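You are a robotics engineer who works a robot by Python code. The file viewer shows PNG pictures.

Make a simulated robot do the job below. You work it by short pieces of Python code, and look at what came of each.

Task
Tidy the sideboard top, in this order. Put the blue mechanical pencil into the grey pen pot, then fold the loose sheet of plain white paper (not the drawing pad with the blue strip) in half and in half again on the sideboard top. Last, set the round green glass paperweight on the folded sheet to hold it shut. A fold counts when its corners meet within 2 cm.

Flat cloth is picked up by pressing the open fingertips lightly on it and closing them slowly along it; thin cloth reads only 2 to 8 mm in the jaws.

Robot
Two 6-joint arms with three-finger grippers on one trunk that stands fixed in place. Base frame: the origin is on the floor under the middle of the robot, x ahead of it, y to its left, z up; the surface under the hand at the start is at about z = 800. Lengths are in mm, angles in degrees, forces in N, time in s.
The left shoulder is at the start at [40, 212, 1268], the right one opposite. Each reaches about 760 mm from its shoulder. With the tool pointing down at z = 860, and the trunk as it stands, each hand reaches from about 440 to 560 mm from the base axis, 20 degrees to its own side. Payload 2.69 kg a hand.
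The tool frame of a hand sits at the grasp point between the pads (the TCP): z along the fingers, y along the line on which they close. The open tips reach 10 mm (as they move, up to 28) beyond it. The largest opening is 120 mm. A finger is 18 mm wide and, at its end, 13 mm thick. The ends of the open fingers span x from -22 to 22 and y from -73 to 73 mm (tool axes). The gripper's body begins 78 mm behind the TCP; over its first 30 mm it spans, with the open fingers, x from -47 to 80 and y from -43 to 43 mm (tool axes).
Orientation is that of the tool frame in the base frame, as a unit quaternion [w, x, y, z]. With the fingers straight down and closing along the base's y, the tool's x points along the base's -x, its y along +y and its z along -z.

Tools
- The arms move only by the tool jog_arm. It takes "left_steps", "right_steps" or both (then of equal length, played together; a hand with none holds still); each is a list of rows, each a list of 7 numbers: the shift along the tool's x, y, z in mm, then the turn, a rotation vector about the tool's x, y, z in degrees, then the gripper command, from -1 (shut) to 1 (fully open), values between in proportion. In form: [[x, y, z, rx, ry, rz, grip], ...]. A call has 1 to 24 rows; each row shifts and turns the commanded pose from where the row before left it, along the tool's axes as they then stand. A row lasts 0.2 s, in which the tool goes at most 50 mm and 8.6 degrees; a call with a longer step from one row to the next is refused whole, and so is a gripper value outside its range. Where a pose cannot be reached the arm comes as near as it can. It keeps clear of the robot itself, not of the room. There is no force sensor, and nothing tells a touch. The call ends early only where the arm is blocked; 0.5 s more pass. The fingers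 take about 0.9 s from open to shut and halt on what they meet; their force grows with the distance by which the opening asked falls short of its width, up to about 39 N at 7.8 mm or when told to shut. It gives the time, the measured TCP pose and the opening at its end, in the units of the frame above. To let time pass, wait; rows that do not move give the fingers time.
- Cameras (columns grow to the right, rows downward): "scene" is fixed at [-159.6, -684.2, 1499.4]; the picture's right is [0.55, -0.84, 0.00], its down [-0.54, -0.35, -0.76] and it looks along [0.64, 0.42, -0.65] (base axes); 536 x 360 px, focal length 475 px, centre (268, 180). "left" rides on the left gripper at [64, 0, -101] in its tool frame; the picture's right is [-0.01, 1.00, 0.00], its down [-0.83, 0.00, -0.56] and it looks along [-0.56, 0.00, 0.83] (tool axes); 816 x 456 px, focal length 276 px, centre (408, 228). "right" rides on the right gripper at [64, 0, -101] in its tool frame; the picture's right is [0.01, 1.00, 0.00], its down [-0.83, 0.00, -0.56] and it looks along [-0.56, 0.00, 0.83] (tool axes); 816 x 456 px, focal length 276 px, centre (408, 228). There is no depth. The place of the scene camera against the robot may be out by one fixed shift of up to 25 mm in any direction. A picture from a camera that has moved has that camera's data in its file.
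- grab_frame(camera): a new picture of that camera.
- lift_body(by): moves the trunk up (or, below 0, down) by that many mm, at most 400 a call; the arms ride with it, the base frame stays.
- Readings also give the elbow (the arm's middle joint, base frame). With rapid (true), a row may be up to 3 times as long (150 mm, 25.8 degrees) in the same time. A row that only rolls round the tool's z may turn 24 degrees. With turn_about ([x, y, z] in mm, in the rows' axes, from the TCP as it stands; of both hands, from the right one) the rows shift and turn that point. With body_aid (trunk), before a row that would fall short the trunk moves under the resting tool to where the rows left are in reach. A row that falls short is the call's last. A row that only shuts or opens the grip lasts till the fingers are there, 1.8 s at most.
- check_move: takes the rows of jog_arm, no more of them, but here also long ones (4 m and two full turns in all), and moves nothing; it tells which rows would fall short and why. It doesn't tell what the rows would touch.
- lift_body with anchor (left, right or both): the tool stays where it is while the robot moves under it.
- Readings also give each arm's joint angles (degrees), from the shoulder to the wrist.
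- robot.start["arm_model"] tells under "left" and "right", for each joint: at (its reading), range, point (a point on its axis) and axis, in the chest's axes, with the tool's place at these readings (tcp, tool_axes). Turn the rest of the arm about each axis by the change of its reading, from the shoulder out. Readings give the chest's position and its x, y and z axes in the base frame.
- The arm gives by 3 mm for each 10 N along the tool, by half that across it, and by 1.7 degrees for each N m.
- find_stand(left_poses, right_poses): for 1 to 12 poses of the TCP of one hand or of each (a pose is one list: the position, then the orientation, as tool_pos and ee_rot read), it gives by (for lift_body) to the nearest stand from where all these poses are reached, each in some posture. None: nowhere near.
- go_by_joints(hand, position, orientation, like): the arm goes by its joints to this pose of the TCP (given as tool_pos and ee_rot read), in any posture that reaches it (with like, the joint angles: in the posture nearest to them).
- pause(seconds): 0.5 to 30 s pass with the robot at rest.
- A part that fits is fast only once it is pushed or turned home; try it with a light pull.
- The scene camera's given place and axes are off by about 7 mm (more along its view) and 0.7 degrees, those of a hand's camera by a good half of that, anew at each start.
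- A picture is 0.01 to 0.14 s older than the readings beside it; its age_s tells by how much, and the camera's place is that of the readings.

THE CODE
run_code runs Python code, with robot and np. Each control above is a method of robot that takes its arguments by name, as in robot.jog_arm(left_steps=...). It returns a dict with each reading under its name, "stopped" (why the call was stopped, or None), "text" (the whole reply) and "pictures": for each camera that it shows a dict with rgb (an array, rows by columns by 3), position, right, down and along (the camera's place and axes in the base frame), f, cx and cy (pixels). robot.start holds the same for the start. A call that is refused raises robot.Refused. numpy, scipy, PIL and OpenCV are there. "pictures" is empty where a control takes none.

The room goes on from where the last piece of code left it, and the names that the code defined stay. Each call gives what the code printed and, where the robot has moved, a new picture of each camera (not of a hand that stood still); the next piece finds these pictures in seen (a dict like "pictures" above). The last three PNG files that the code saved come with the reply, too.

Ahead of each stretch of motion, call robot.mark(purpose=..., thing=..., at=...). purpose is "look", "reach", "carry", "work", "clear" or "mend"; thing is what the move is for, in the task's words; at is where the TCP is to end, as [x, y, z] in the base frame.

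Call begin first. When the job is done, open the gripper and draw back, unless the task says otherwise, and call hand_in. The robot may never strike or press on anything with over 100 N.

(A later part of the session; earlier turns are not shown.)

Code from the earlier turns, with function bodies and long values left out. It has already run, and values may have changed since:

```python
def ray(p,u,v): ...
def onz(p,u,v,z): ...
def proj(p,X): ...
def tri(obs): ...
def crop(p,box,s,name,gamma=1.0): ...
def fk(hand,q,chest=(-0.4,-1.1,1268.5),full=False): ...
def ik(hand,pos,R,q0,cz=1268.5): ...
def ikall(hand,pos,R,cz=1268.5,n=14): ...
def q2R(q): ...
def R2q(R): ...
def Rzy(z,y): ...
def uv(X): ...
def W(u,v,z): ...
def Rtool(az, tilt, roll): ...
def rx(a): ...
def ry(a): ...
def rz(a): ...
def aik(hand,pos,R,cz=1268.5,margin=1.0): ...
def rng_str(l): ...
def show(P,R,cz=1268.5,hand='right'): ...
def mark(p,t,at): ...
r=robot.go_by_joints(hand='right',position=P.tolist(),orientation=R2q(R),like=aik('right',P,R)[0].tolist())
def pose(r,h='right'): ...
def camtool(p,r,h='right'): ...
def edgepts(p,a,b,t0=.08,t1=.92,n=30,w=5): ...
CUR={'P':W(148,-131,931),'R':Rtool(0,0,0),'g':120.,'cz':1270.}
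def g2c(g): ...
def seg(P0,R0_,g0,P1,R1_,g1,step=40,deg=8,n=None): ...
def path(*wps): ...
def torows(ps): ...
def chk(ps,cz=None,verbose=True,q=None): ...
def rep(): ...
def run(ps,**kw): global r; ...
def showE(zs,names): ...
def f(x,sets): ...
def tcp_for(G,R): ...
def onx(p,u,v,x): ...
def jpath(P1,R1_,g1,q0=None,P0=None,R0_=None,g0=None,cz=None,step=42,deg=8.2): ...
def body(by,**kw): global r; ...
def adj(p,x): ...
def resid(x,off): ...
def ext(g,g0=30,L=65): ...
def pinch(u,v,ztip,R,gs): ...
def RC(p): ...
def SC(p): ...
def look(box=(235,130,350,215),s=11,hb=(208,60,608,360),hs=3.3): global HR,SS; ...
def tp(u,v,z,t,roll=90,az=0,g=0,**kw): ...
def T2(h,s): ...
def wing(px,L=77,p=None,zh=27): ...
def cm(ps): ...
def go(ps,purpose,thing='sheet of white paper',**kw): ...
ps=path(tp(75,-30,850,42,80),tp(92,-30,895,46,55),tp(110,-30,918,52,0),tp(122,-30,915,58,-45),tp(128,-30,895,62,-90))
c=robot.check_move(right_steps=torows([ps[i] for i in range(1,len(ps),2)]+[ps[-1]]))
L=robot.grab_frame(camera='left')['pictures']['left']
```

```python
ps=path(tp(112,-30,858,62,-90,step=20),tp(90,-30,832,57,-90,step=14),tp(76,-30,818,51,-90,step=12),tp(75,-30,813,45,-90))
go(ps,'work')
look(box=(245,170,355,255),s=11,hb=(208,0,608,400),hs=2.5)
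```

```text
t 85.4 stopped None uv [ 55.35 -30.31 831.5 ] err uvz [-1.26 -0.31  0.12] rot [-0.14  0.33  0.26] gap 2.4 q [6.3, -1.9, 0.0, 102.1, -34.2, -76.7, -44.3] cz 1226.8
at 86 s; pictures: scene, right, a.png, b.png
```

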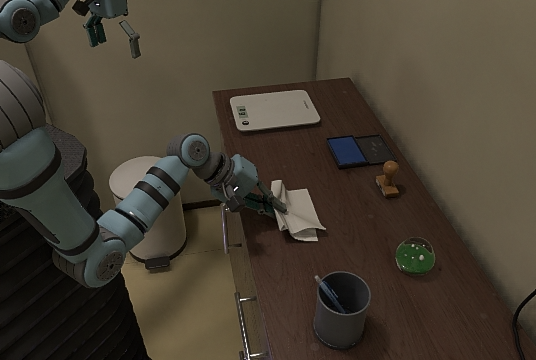

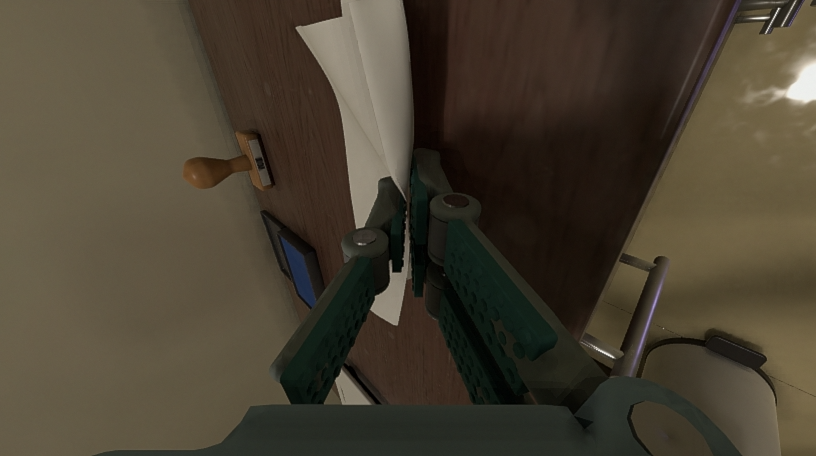

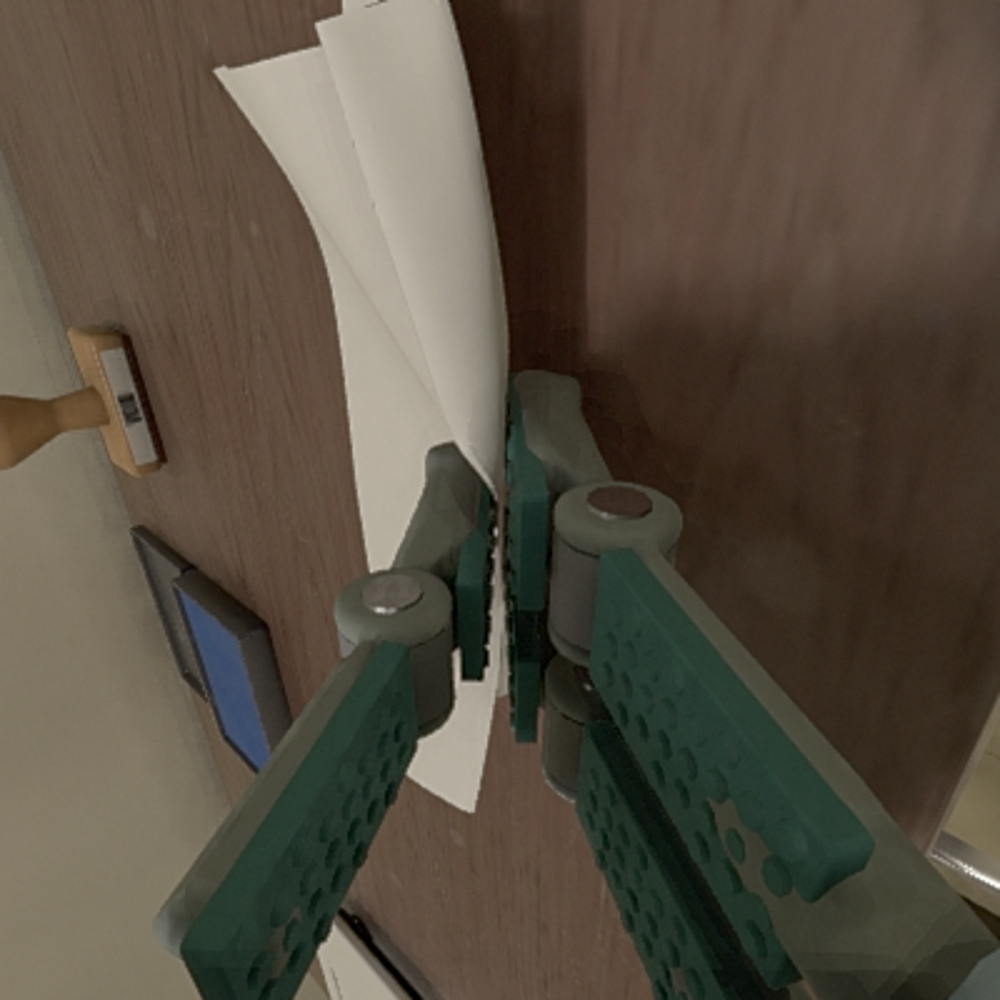

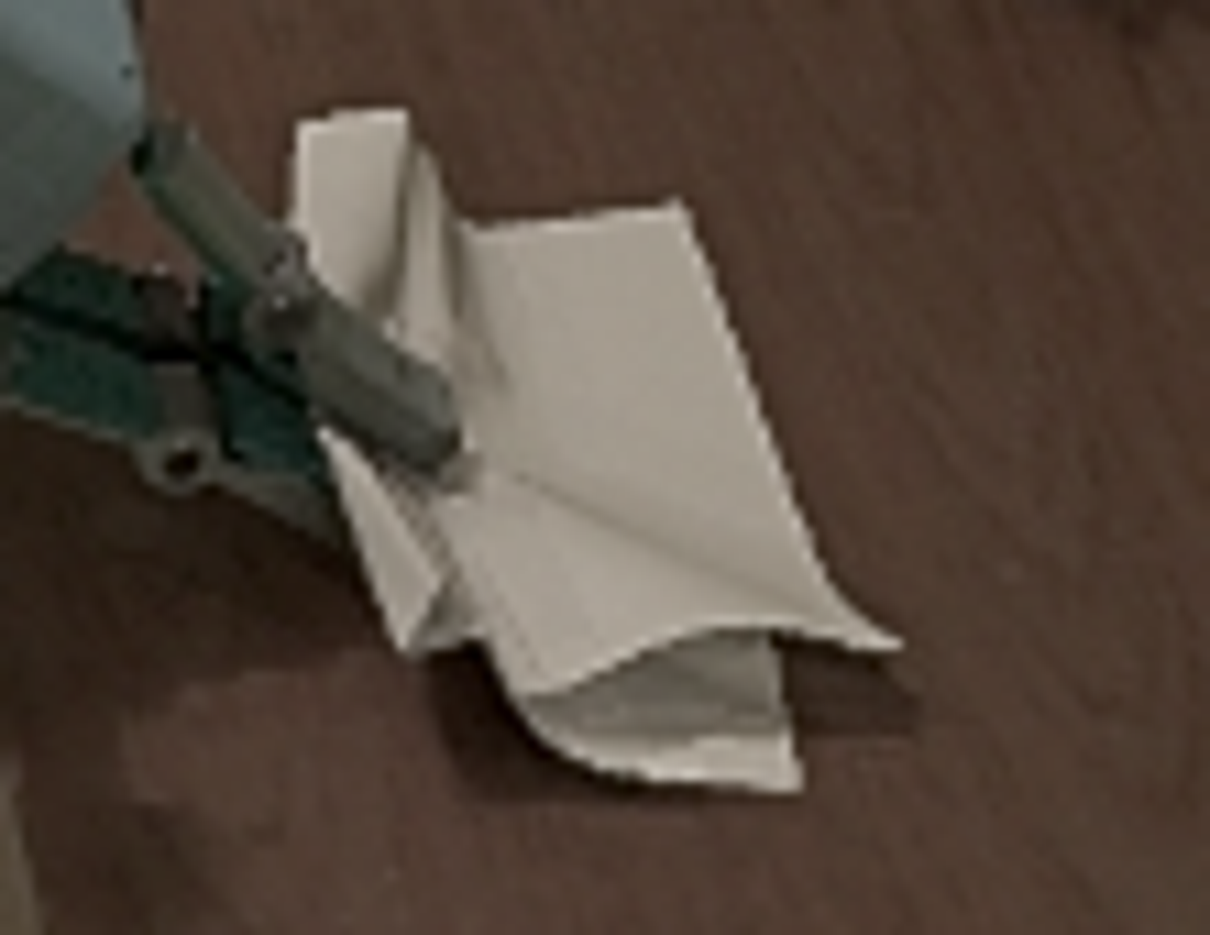

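```python
ps=path(tp(77,-32,815,57,-90),tp(77,-32,821,57,-90,g=16,n=2),tp(52,-34,826,54,-90,g=20,n=2),tp(32,-36,836,48,-90,g=22,n=2),tp(25,-36,865,36,-90,g=30))
go(ps,'clear')
look(box=(245,170,355,255),s=11,hb=(158,0,558,400),hs=2.5)
```

```text
NOT RUN: right hand would fall short: row 6, 7, 8 (row 6: the arm would meet the robot's body; short by 5.0 mm and 1.0 degrees; another posture of the arm reaches the last pose; with body_aid the robot looks for a place from which the rows are in reach)
at 89 s; pictures: scene, a.png, b.png
```

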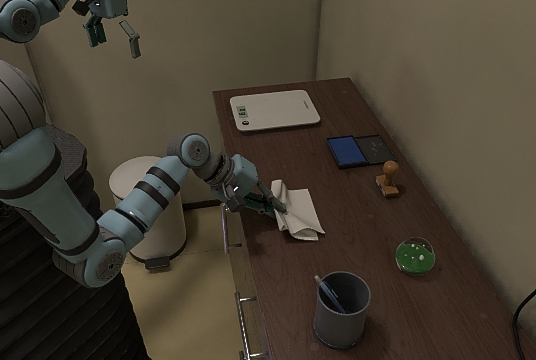

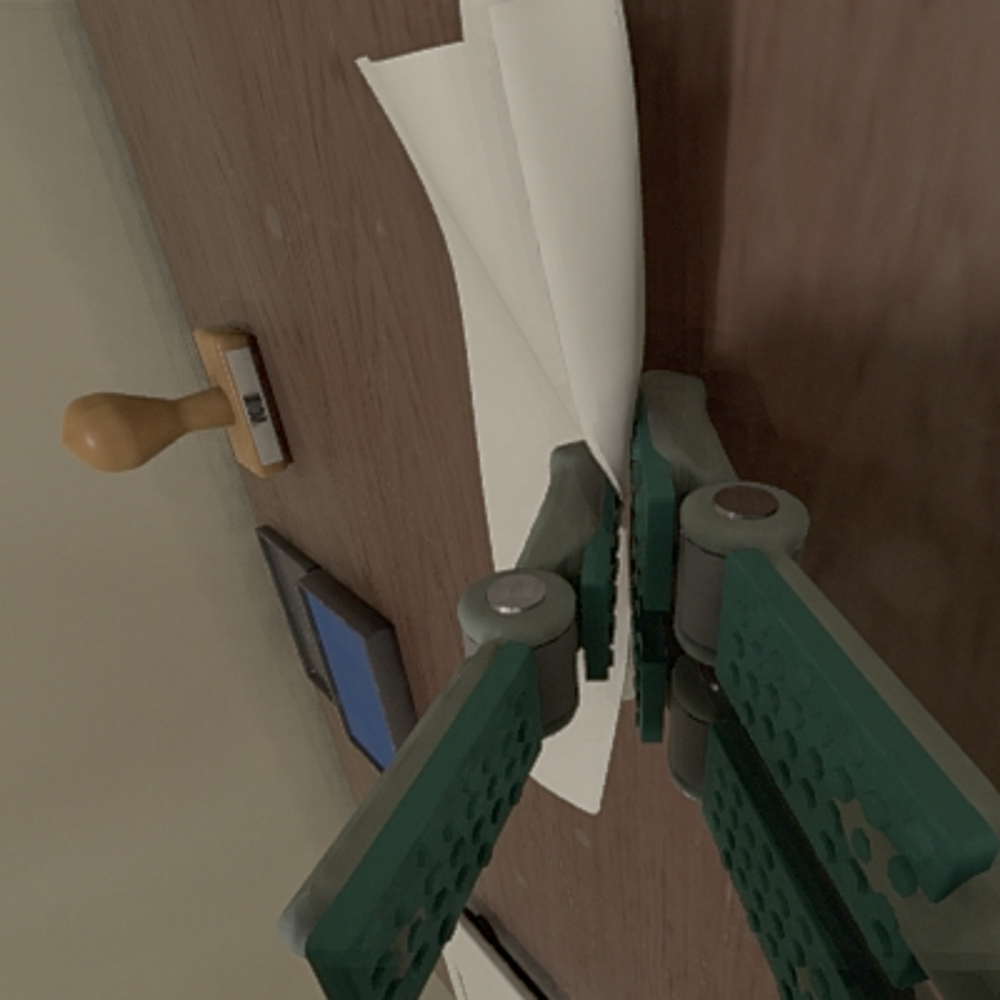

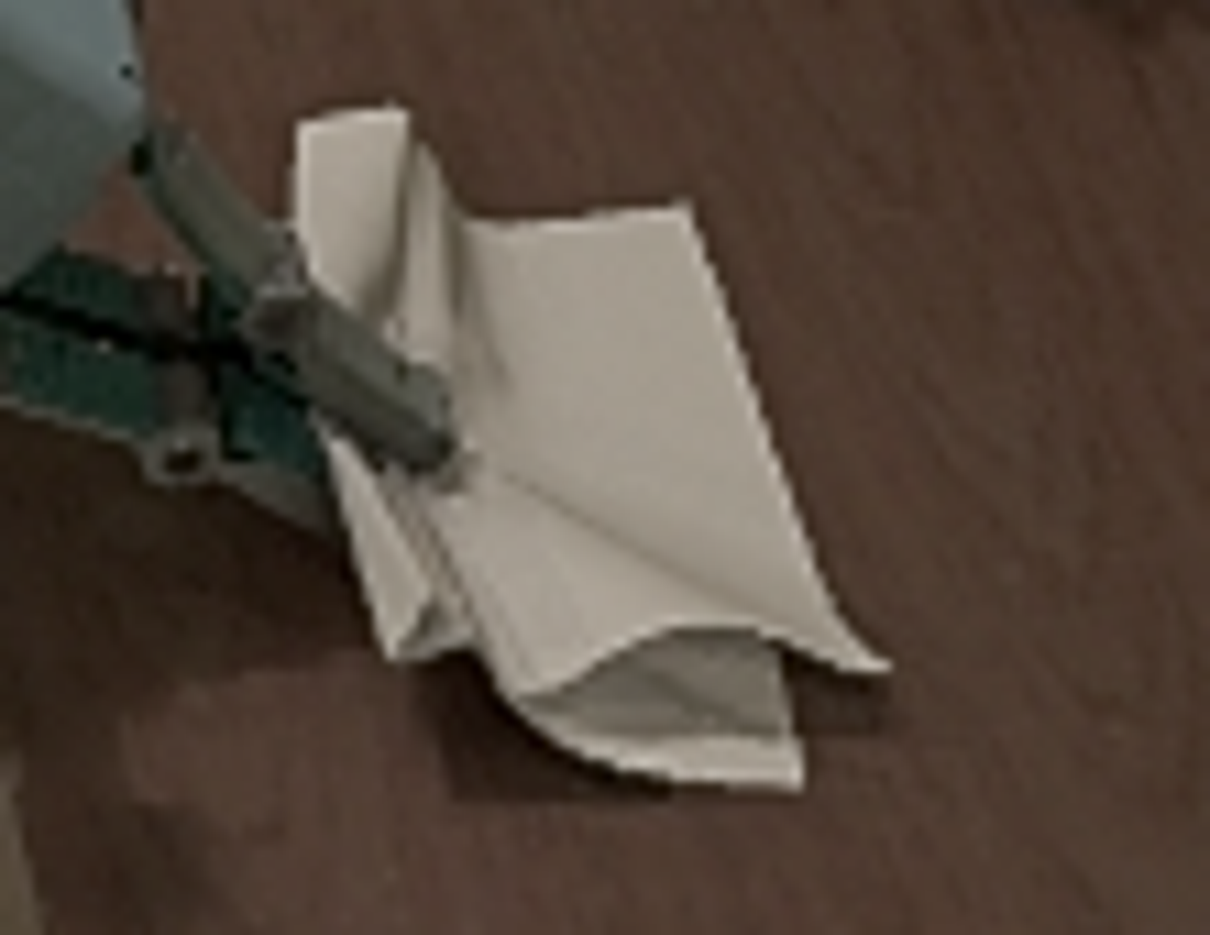

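```python
ps=path(tp(77,-34,815,56,-90),tp(77,-34,821,56,-90,g=16,n=2),tp(54,-36,826,49,-90,g=20,n=2),tp(34,-38,836,41,-90,g=22,n=2),tp(25,-38,868,28,-90,g=30))
go(ps,'clear')
look(box=(245,170,355,255),s=11,hb=(158,0,558,400),hs=2.5)
```

```text
t 94.8 stopped None uv [ 13.21 -38.26 890.1 ] err uvz [ 0.42 -0.26 -0.86] rot [0.18 0.01 0.44] gap 30.1 q [13.4, 1.0, 0.0, 117.8, -20.6, -109.9, -53.2] cz 1226.8
at 95 s; pictures: scene, right, a.png, b.png
```

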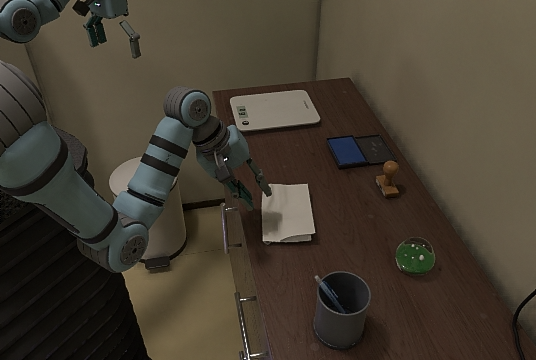

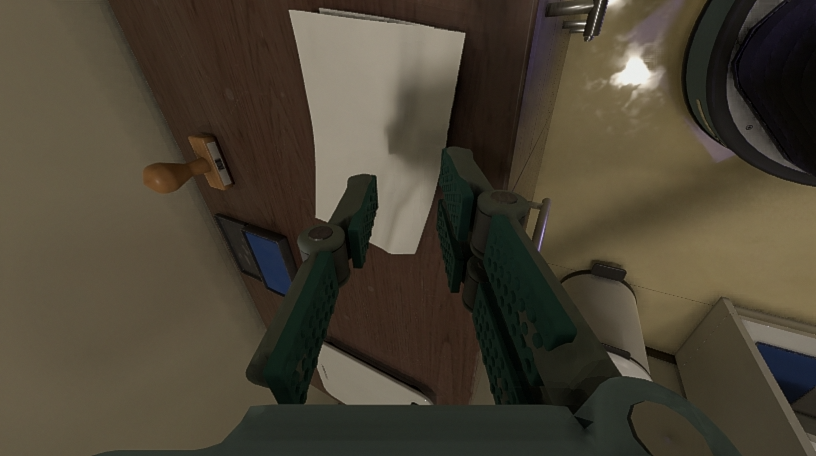

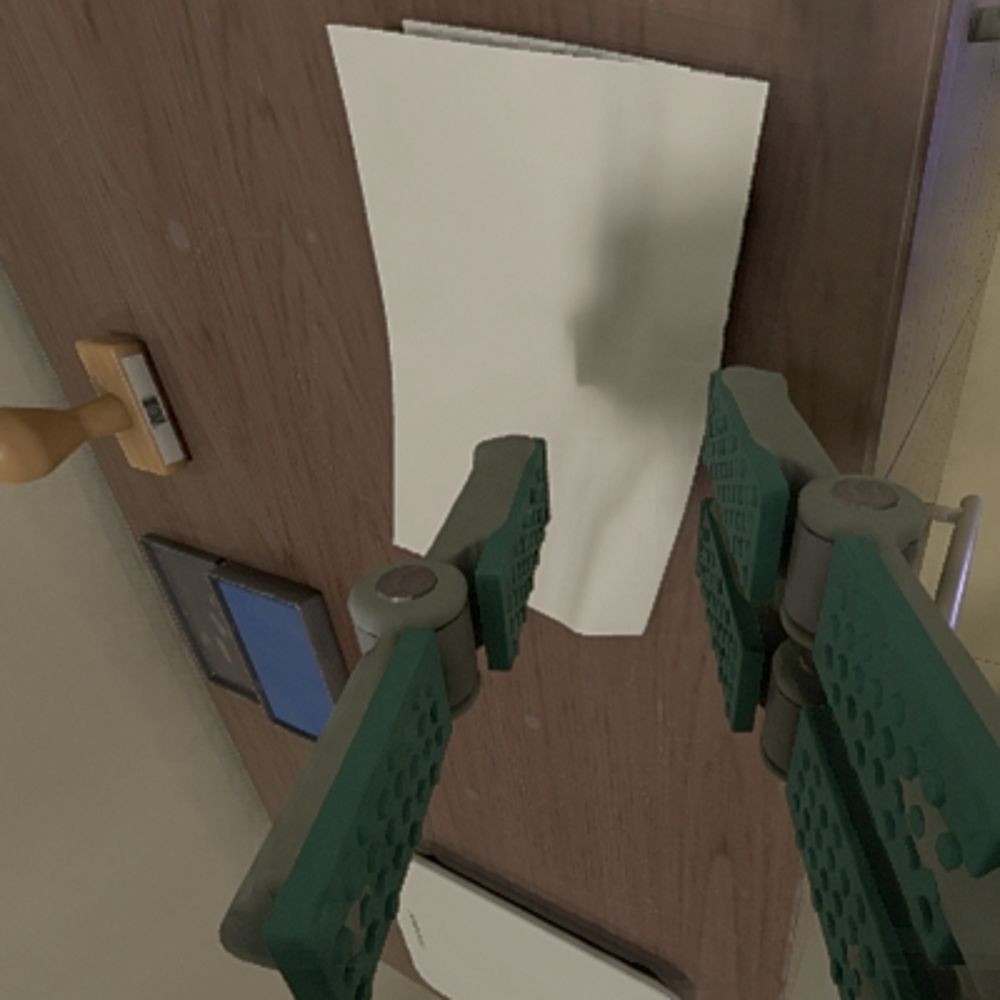

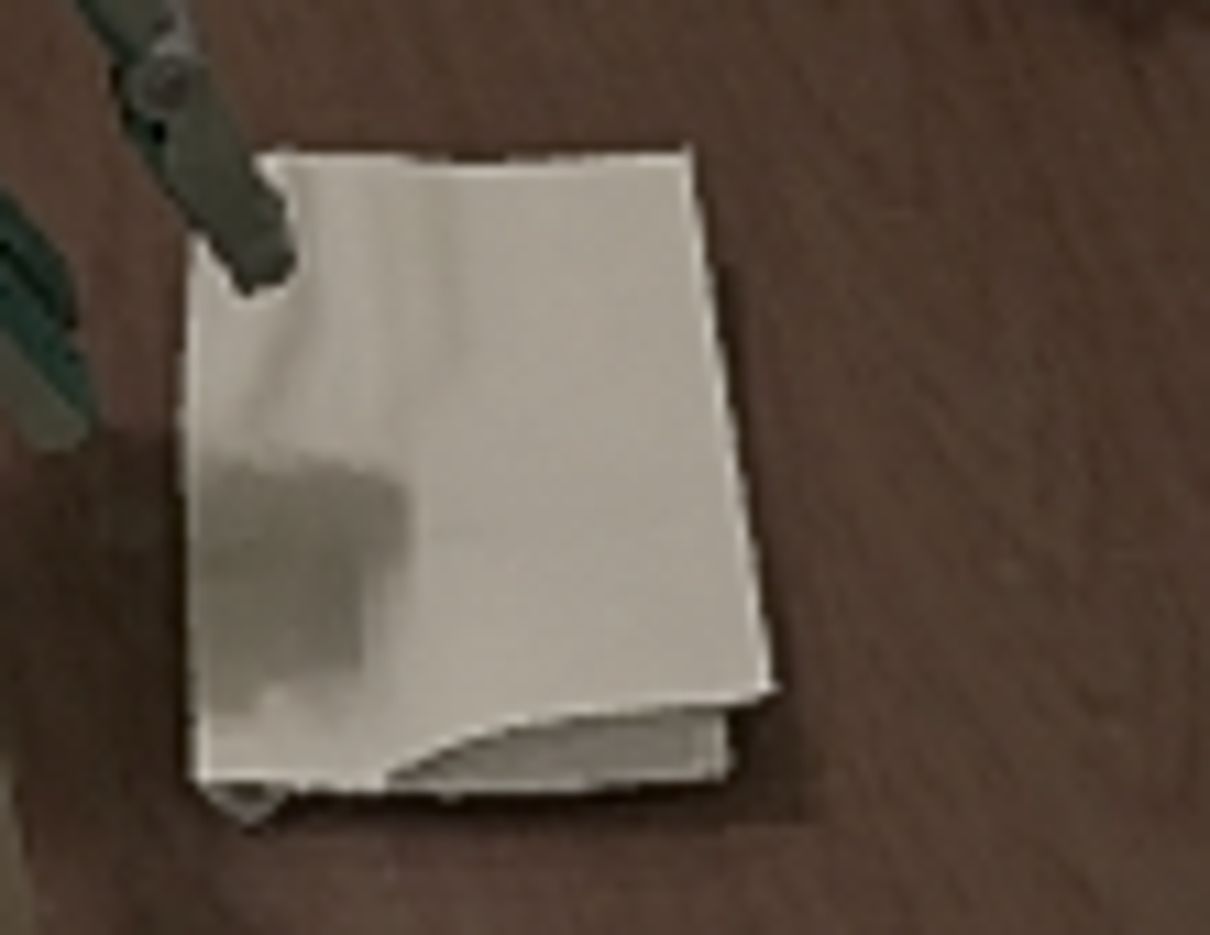

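```python
look(box=(245,170,355,255),s=11,hb=(268,0,488,270),hs=4)
h=lambda x,y:(158+x/2.5,y/2.5); s_=lambda x,y:(245+x/11,170+y/11)
for n,a,b in [('top -v',(328,25),(778,690)),('bottom -v',(404,20),(728,778)),('crease -v',(768,82),(195,782)),('top +v',(393,543),(690,148))]:
    print(n,T2(h(*a),s_(*b)))
for z in (803,815,825): print(z,uv(onz(RC(HR),*h(642,634),z)))
```

```text
top -v (array([ 120.4 , -117.7 ,  835.56]), [2.1, 2.1])
bottom -v (array([ 112.5 , -120.  ,  818.03]), [1.3, 1.3])
crease -v (array([  19.85, -107.51,  819.75]), [1.2, 1.2])
top +v (array([138.95,  28.64, 832.11]), [1.8, 1.8])
803 [ 51.41  56.08 803.  ]
815 [ 45.57  45.14 815.  ]
825 [ 40.7   36.02 825.  ]
at 95 s; pictures: a.png, b.png
```

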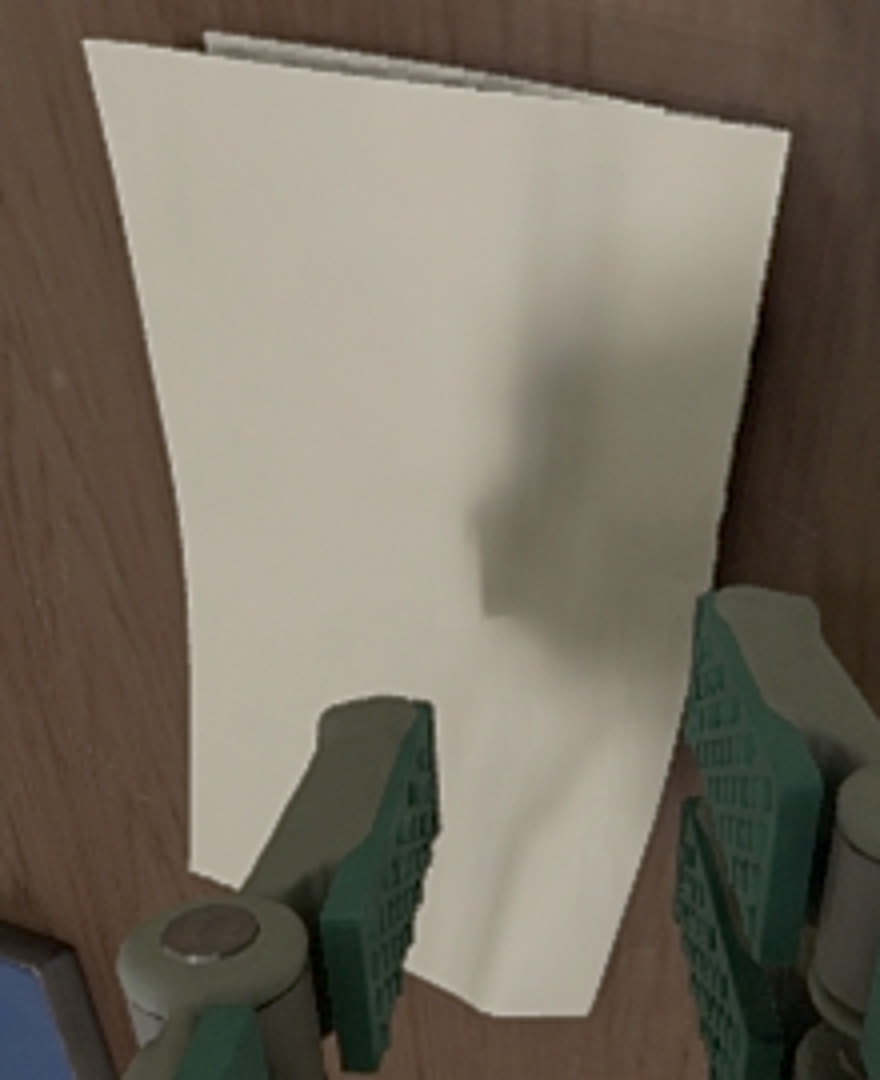

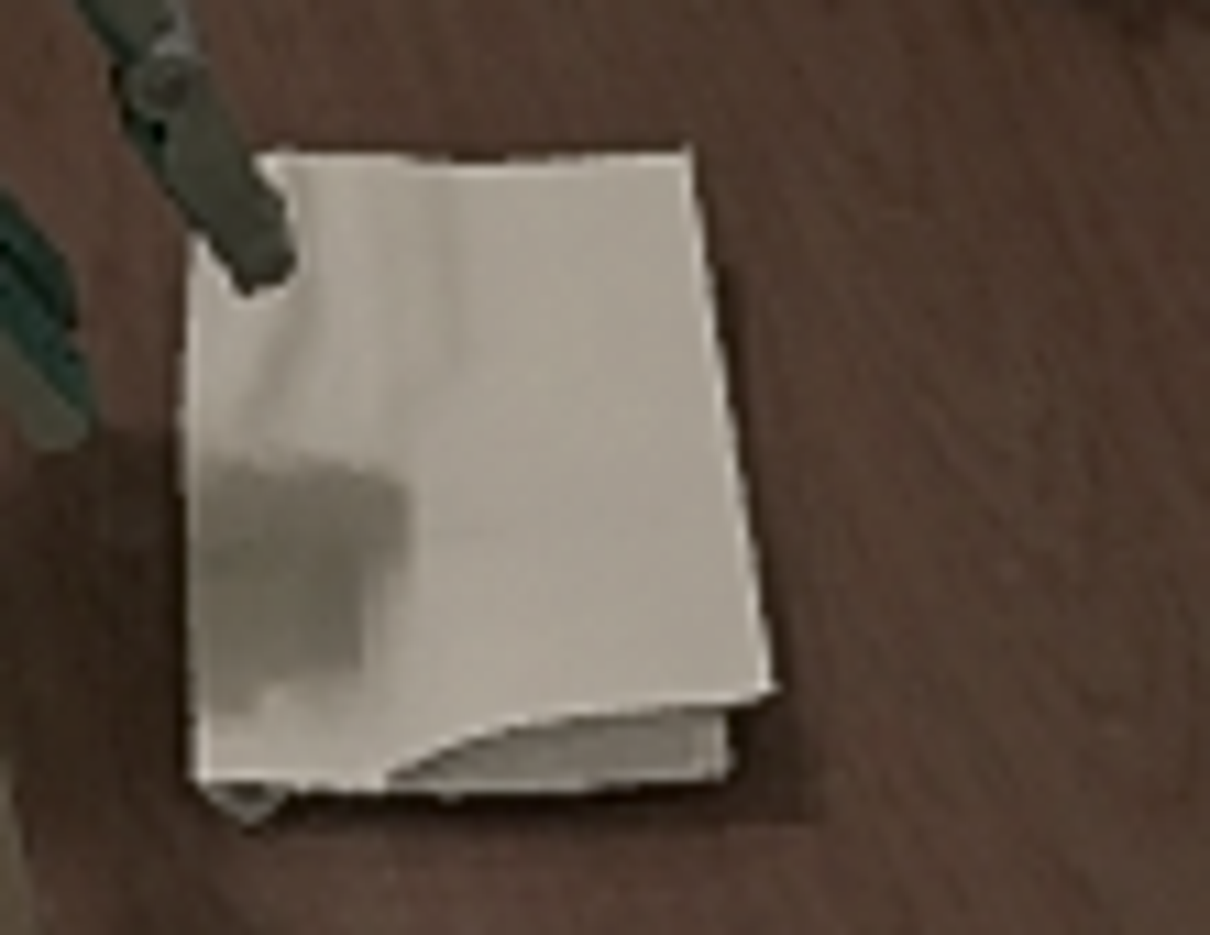

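```python
RQ=Rtool(-7.2,0,0)
for z in (826,860,880,900): print(z,show(W(72,-39.5,z),RQ,1227))
ps=path((W(45,-39,893),Rtool(-4,16,-48),55),(W(72,-39.5,872),RQ,74))
print(chk(ps,verbose=False))
go(ps,'reach')
look(box=(245,170,355,255),s=11,hb=(158,0,658,400),hs=2.5)
```

```text
826 [[31, 19, 74, 17, -106, 50]]
860 [[33, 20, 79, 18, -113, 51], [33, 20, 79, -162, 113, -129]]
880 []
900 []
False
NOT RUN: right hand would fall short: row 4, 5, 6, 7, 9, 11 (row 4: joint 5 at its end (1 is at the shoulder); short by 3.0 mm and 4.0 degrees; another posture of the arm reaches the last pose; with body_aid the robot looks for a place from which the rows are in reach)
at 95 s; pictures: scene, a.png, b.png
```

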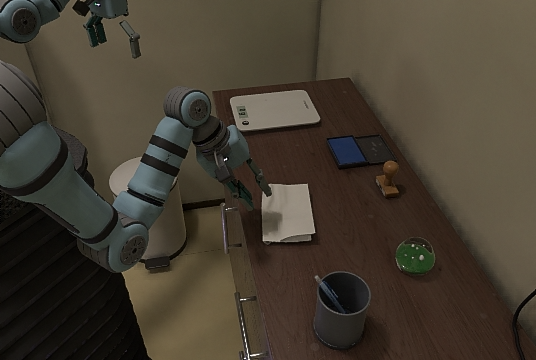

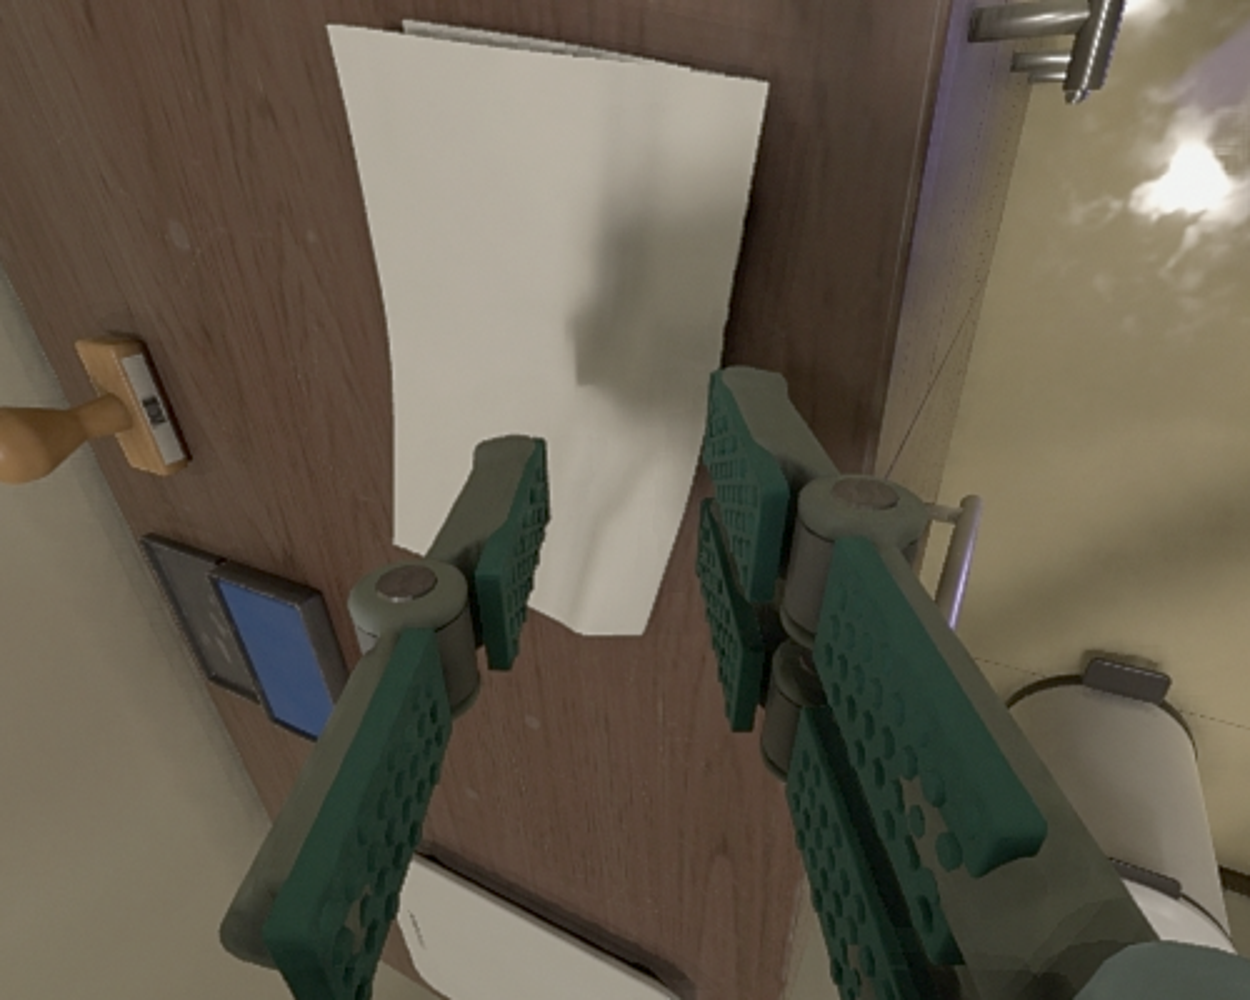

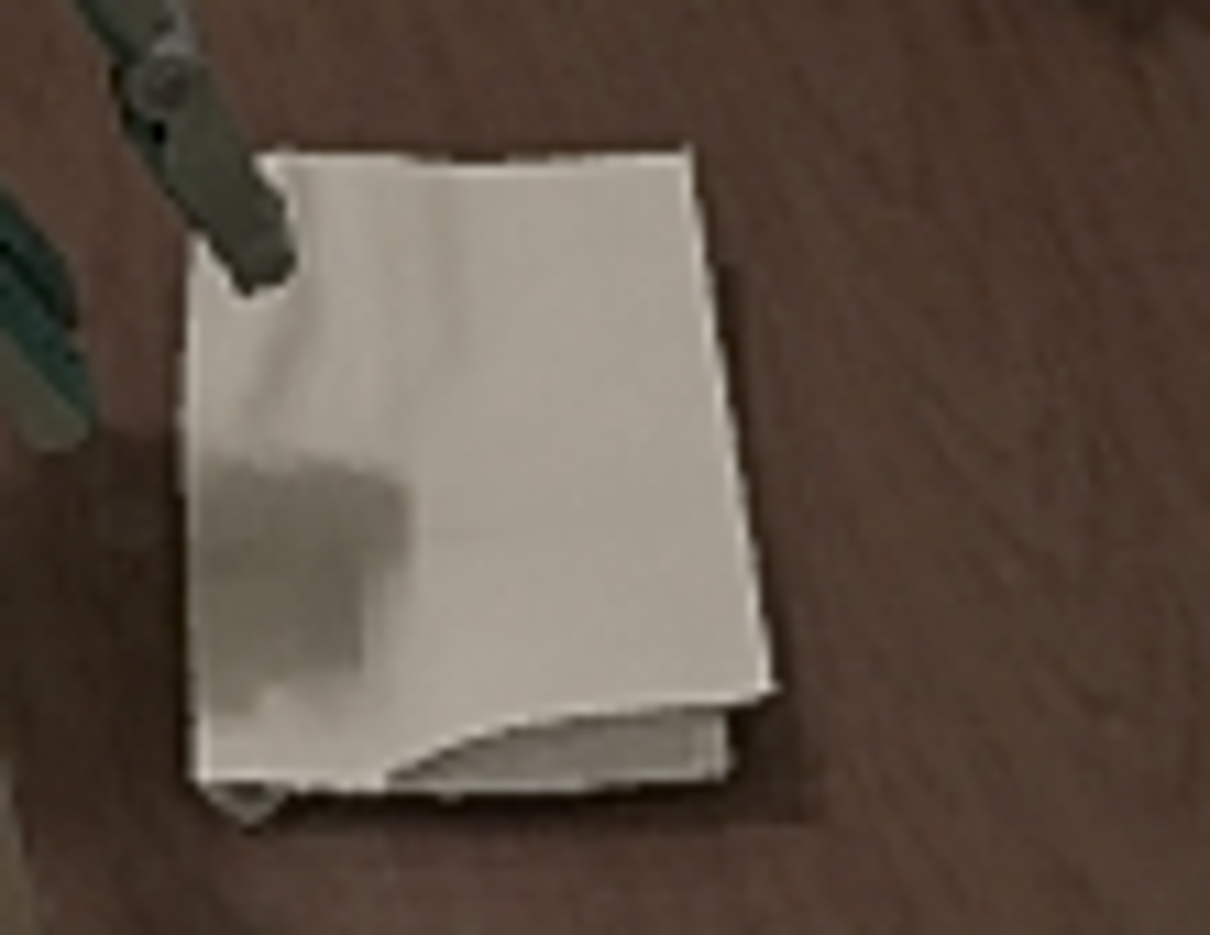

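```python
for z in (826,860,880,900,920): print(z,show(W(72,-39.5,z),RQ,1287))
mark('reach','sheet of white paper',W(72,-39.5,872))
body(60)
ps=path((W(45,-39,915),Rtool(-4,16,-48),55),(W(72,-39.5,872),RQ,74))
print(chk(ps,verbose=False))
go(ps,'reach')
look(box=(245,170,355,255),s=11,hb=(158,0,658,400),hs=2.5)
```

```text
826 [[30, 17, 62, 14, -93, 47]]
860 [[31, 18, 70, 16, -101, 49]]
880 [[31, 19, 73, 16, -105, 50]]
900 [[32, 19, 77, 17, -109, 51], [32, 19, 77, -163, 109, -129]]
920 [[33, 20, 79, 18, -113, 51], [33, 20, 79, -162, 113, -129]]
t 96.2 stopped None uv [ 12.37 -39.79 950.1 ] err uvz [-0.42 -1.79 -0.86] rot [0.1  0.04 0.31] gap 30.1 q [13.5, 1.2, 0.0, 117.6, -20.4, -110.2, -53.1] cz 1288.0
True
t 99.3 stopped None uv [ 72.57 -39.89 873.6 ] err uvz [ 0.57 -0.39  1.6 ] rot [-0.04  0.11 -0.08] gap 74.1 q [30.9, 18.7, 0.0, 72.0, 16.5, -103.9, 49.3] cz 1287.8
at 99 s; pictures: scene, right, left, a.png, b.png
```

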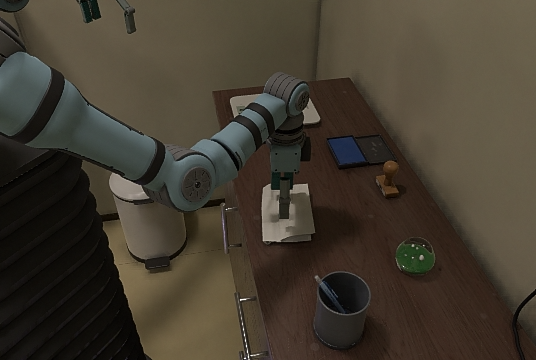

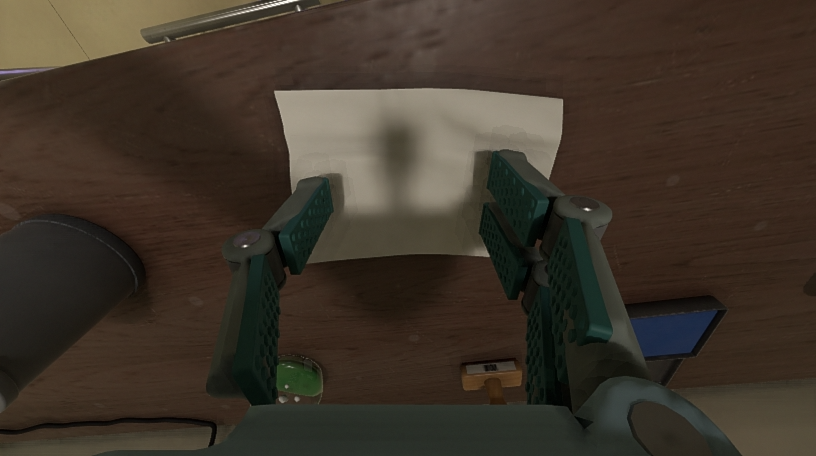

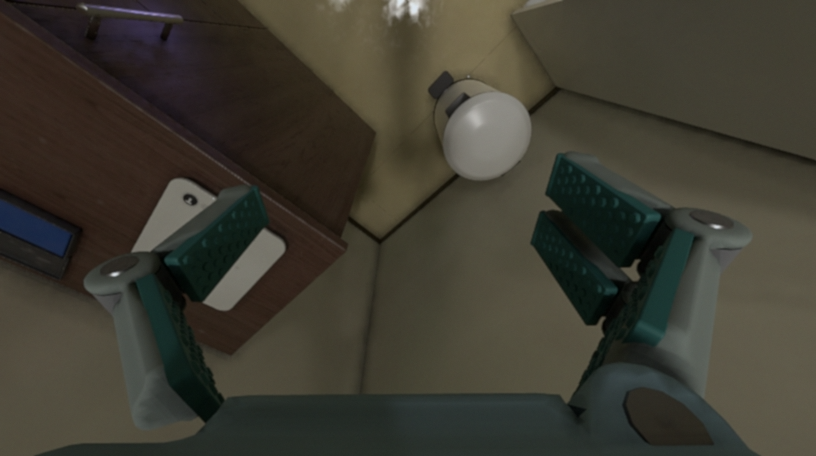

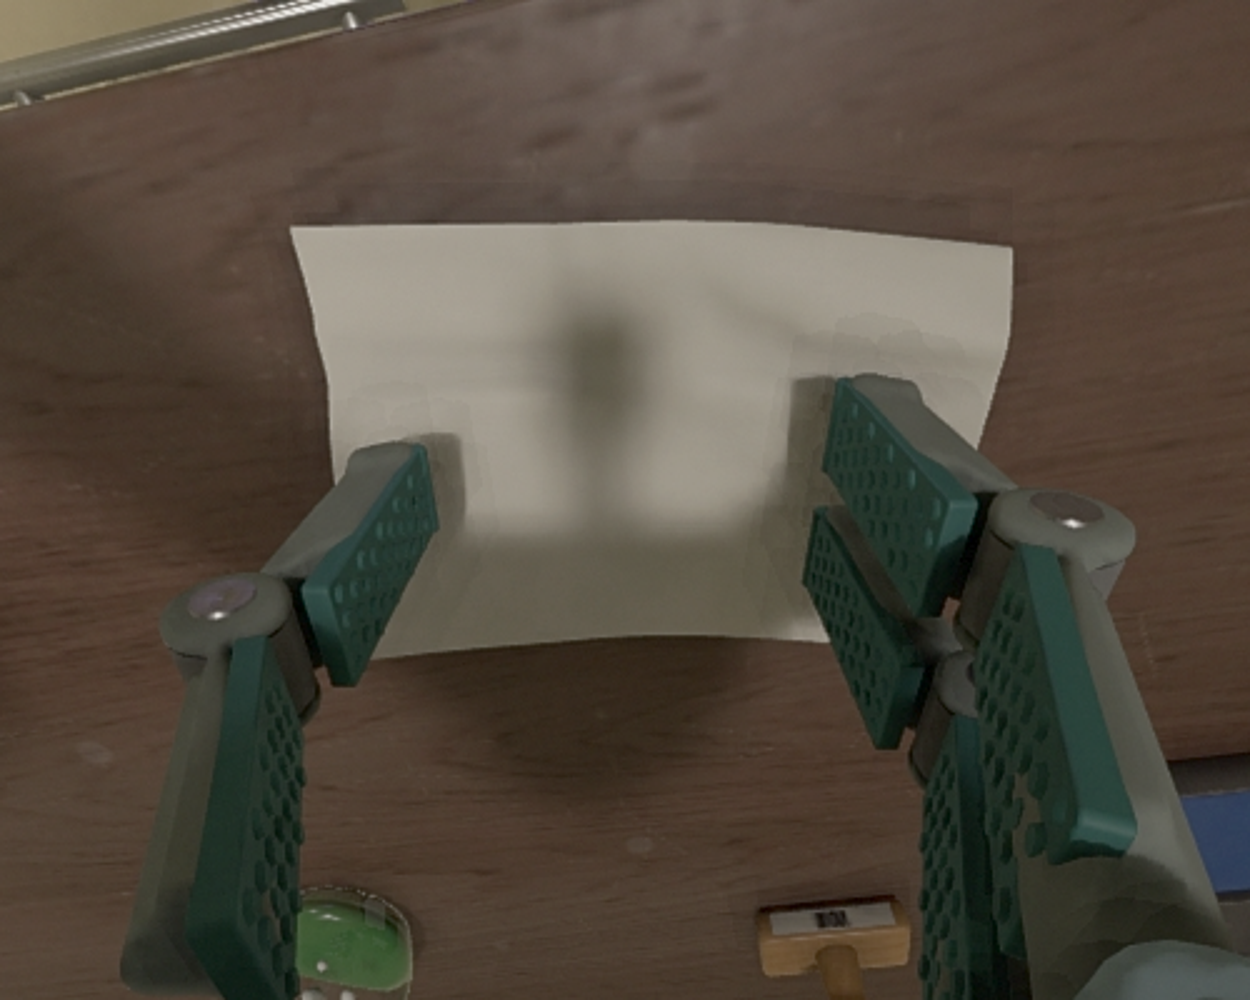

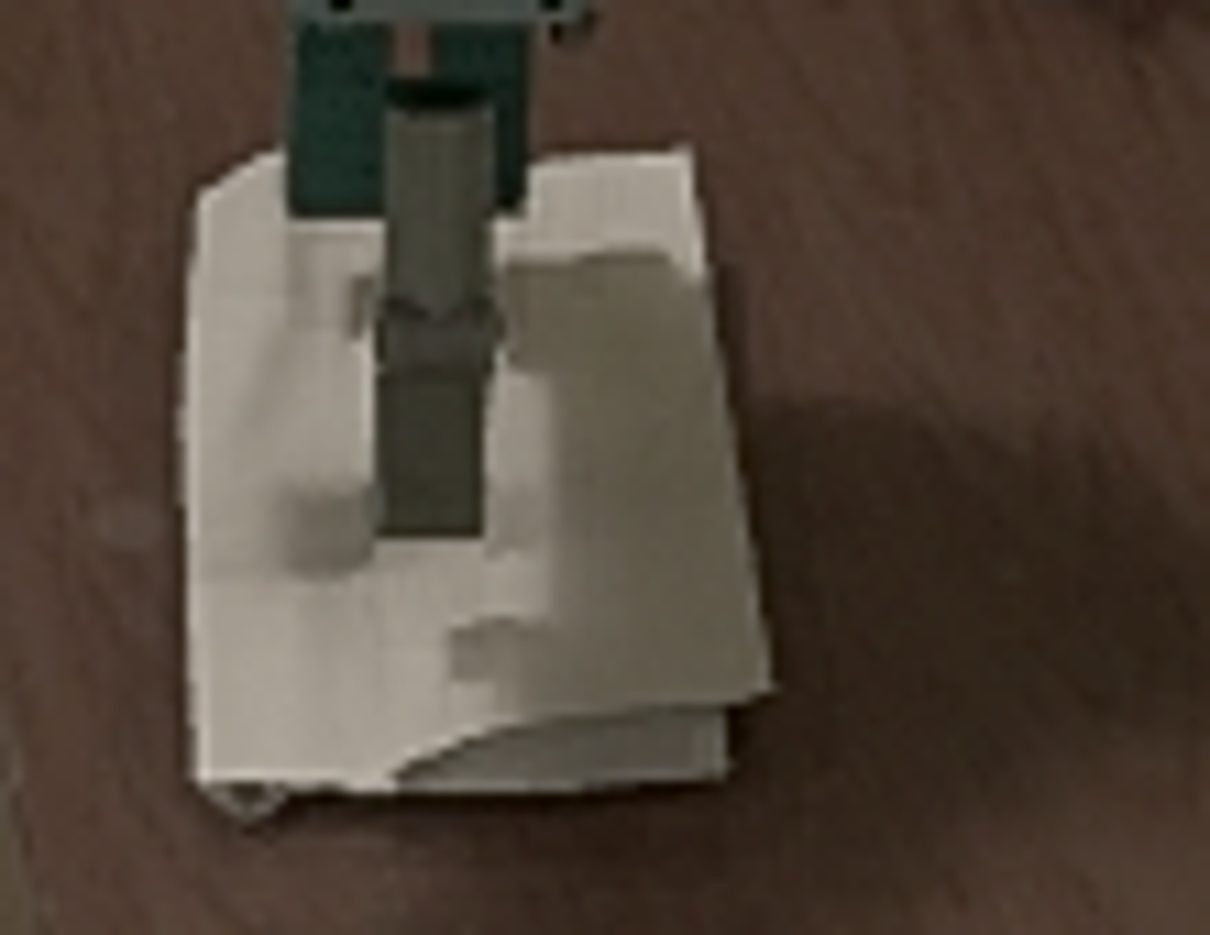

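```python
a=T2(h(290,227),s_(195,782));b=T2(h(1013,248),s_(198,195));print(a,b)
P,R=pose(r)
for n,x in [('c-',a[0]),('c+',b[0]),('o-',[120.4,-117.7,835.6]),('o+',[139,28.6,832.1]),('b-',[112.5,-120,818])]: print(n,R.T@(W(*x)-P), proj(RC(HR),W(*x)))
```

```text
(array([  21.5 , -104.58,  817.11]), [0.2, 0.2]) (array([ 43.28,  39.38, 825.59]), [0.3, 0.3])
c- [ 42.35 -70.58  56.63] [273.96  90.46]
c+ [39.01 74.96 48.01] [563.21  99.93]
o- [-57.38 -71.08  37.96] [302.84 262.38]
o+ [-57.29  76.4   41.33] [525.15 258.77]
b- [-49.86 -74.35  55.58] [303.89 237.5 ]
at 99 s; pictures: none, as the robot has not moved
```

```python
c=CUR['P']+R@[4,2.2,0]+(P-CUR['P'])*[1,1,0]*0.5; cu,cv,_=uv(c);print(cu,cv)
ps=path((W(cu,cv,845),RQ,74,dict(n=2)),(W(cu,cv,800.2+ext(74)),RQ,74,dict(n=4)))
go(ps,'reach')
look(box=(245,170,355,255),s=11,hb=(158,0,658,400),hs=2.5)
```

```text
68.59413817193877 -37.00585596393613
t 100.8 stopped None uv [ 69.9  -37.62 824.9 ] err uvz [ 1.3  -0.62  0.54] rot [-0.04  0.11  0.17] gap 74.2 q [30.4, 16.5, 0.0, 62.0, 14.3, -93.5, 47.3] cz 1287.8
at 101 s; pictures: scene, right, a.png, b.png
```

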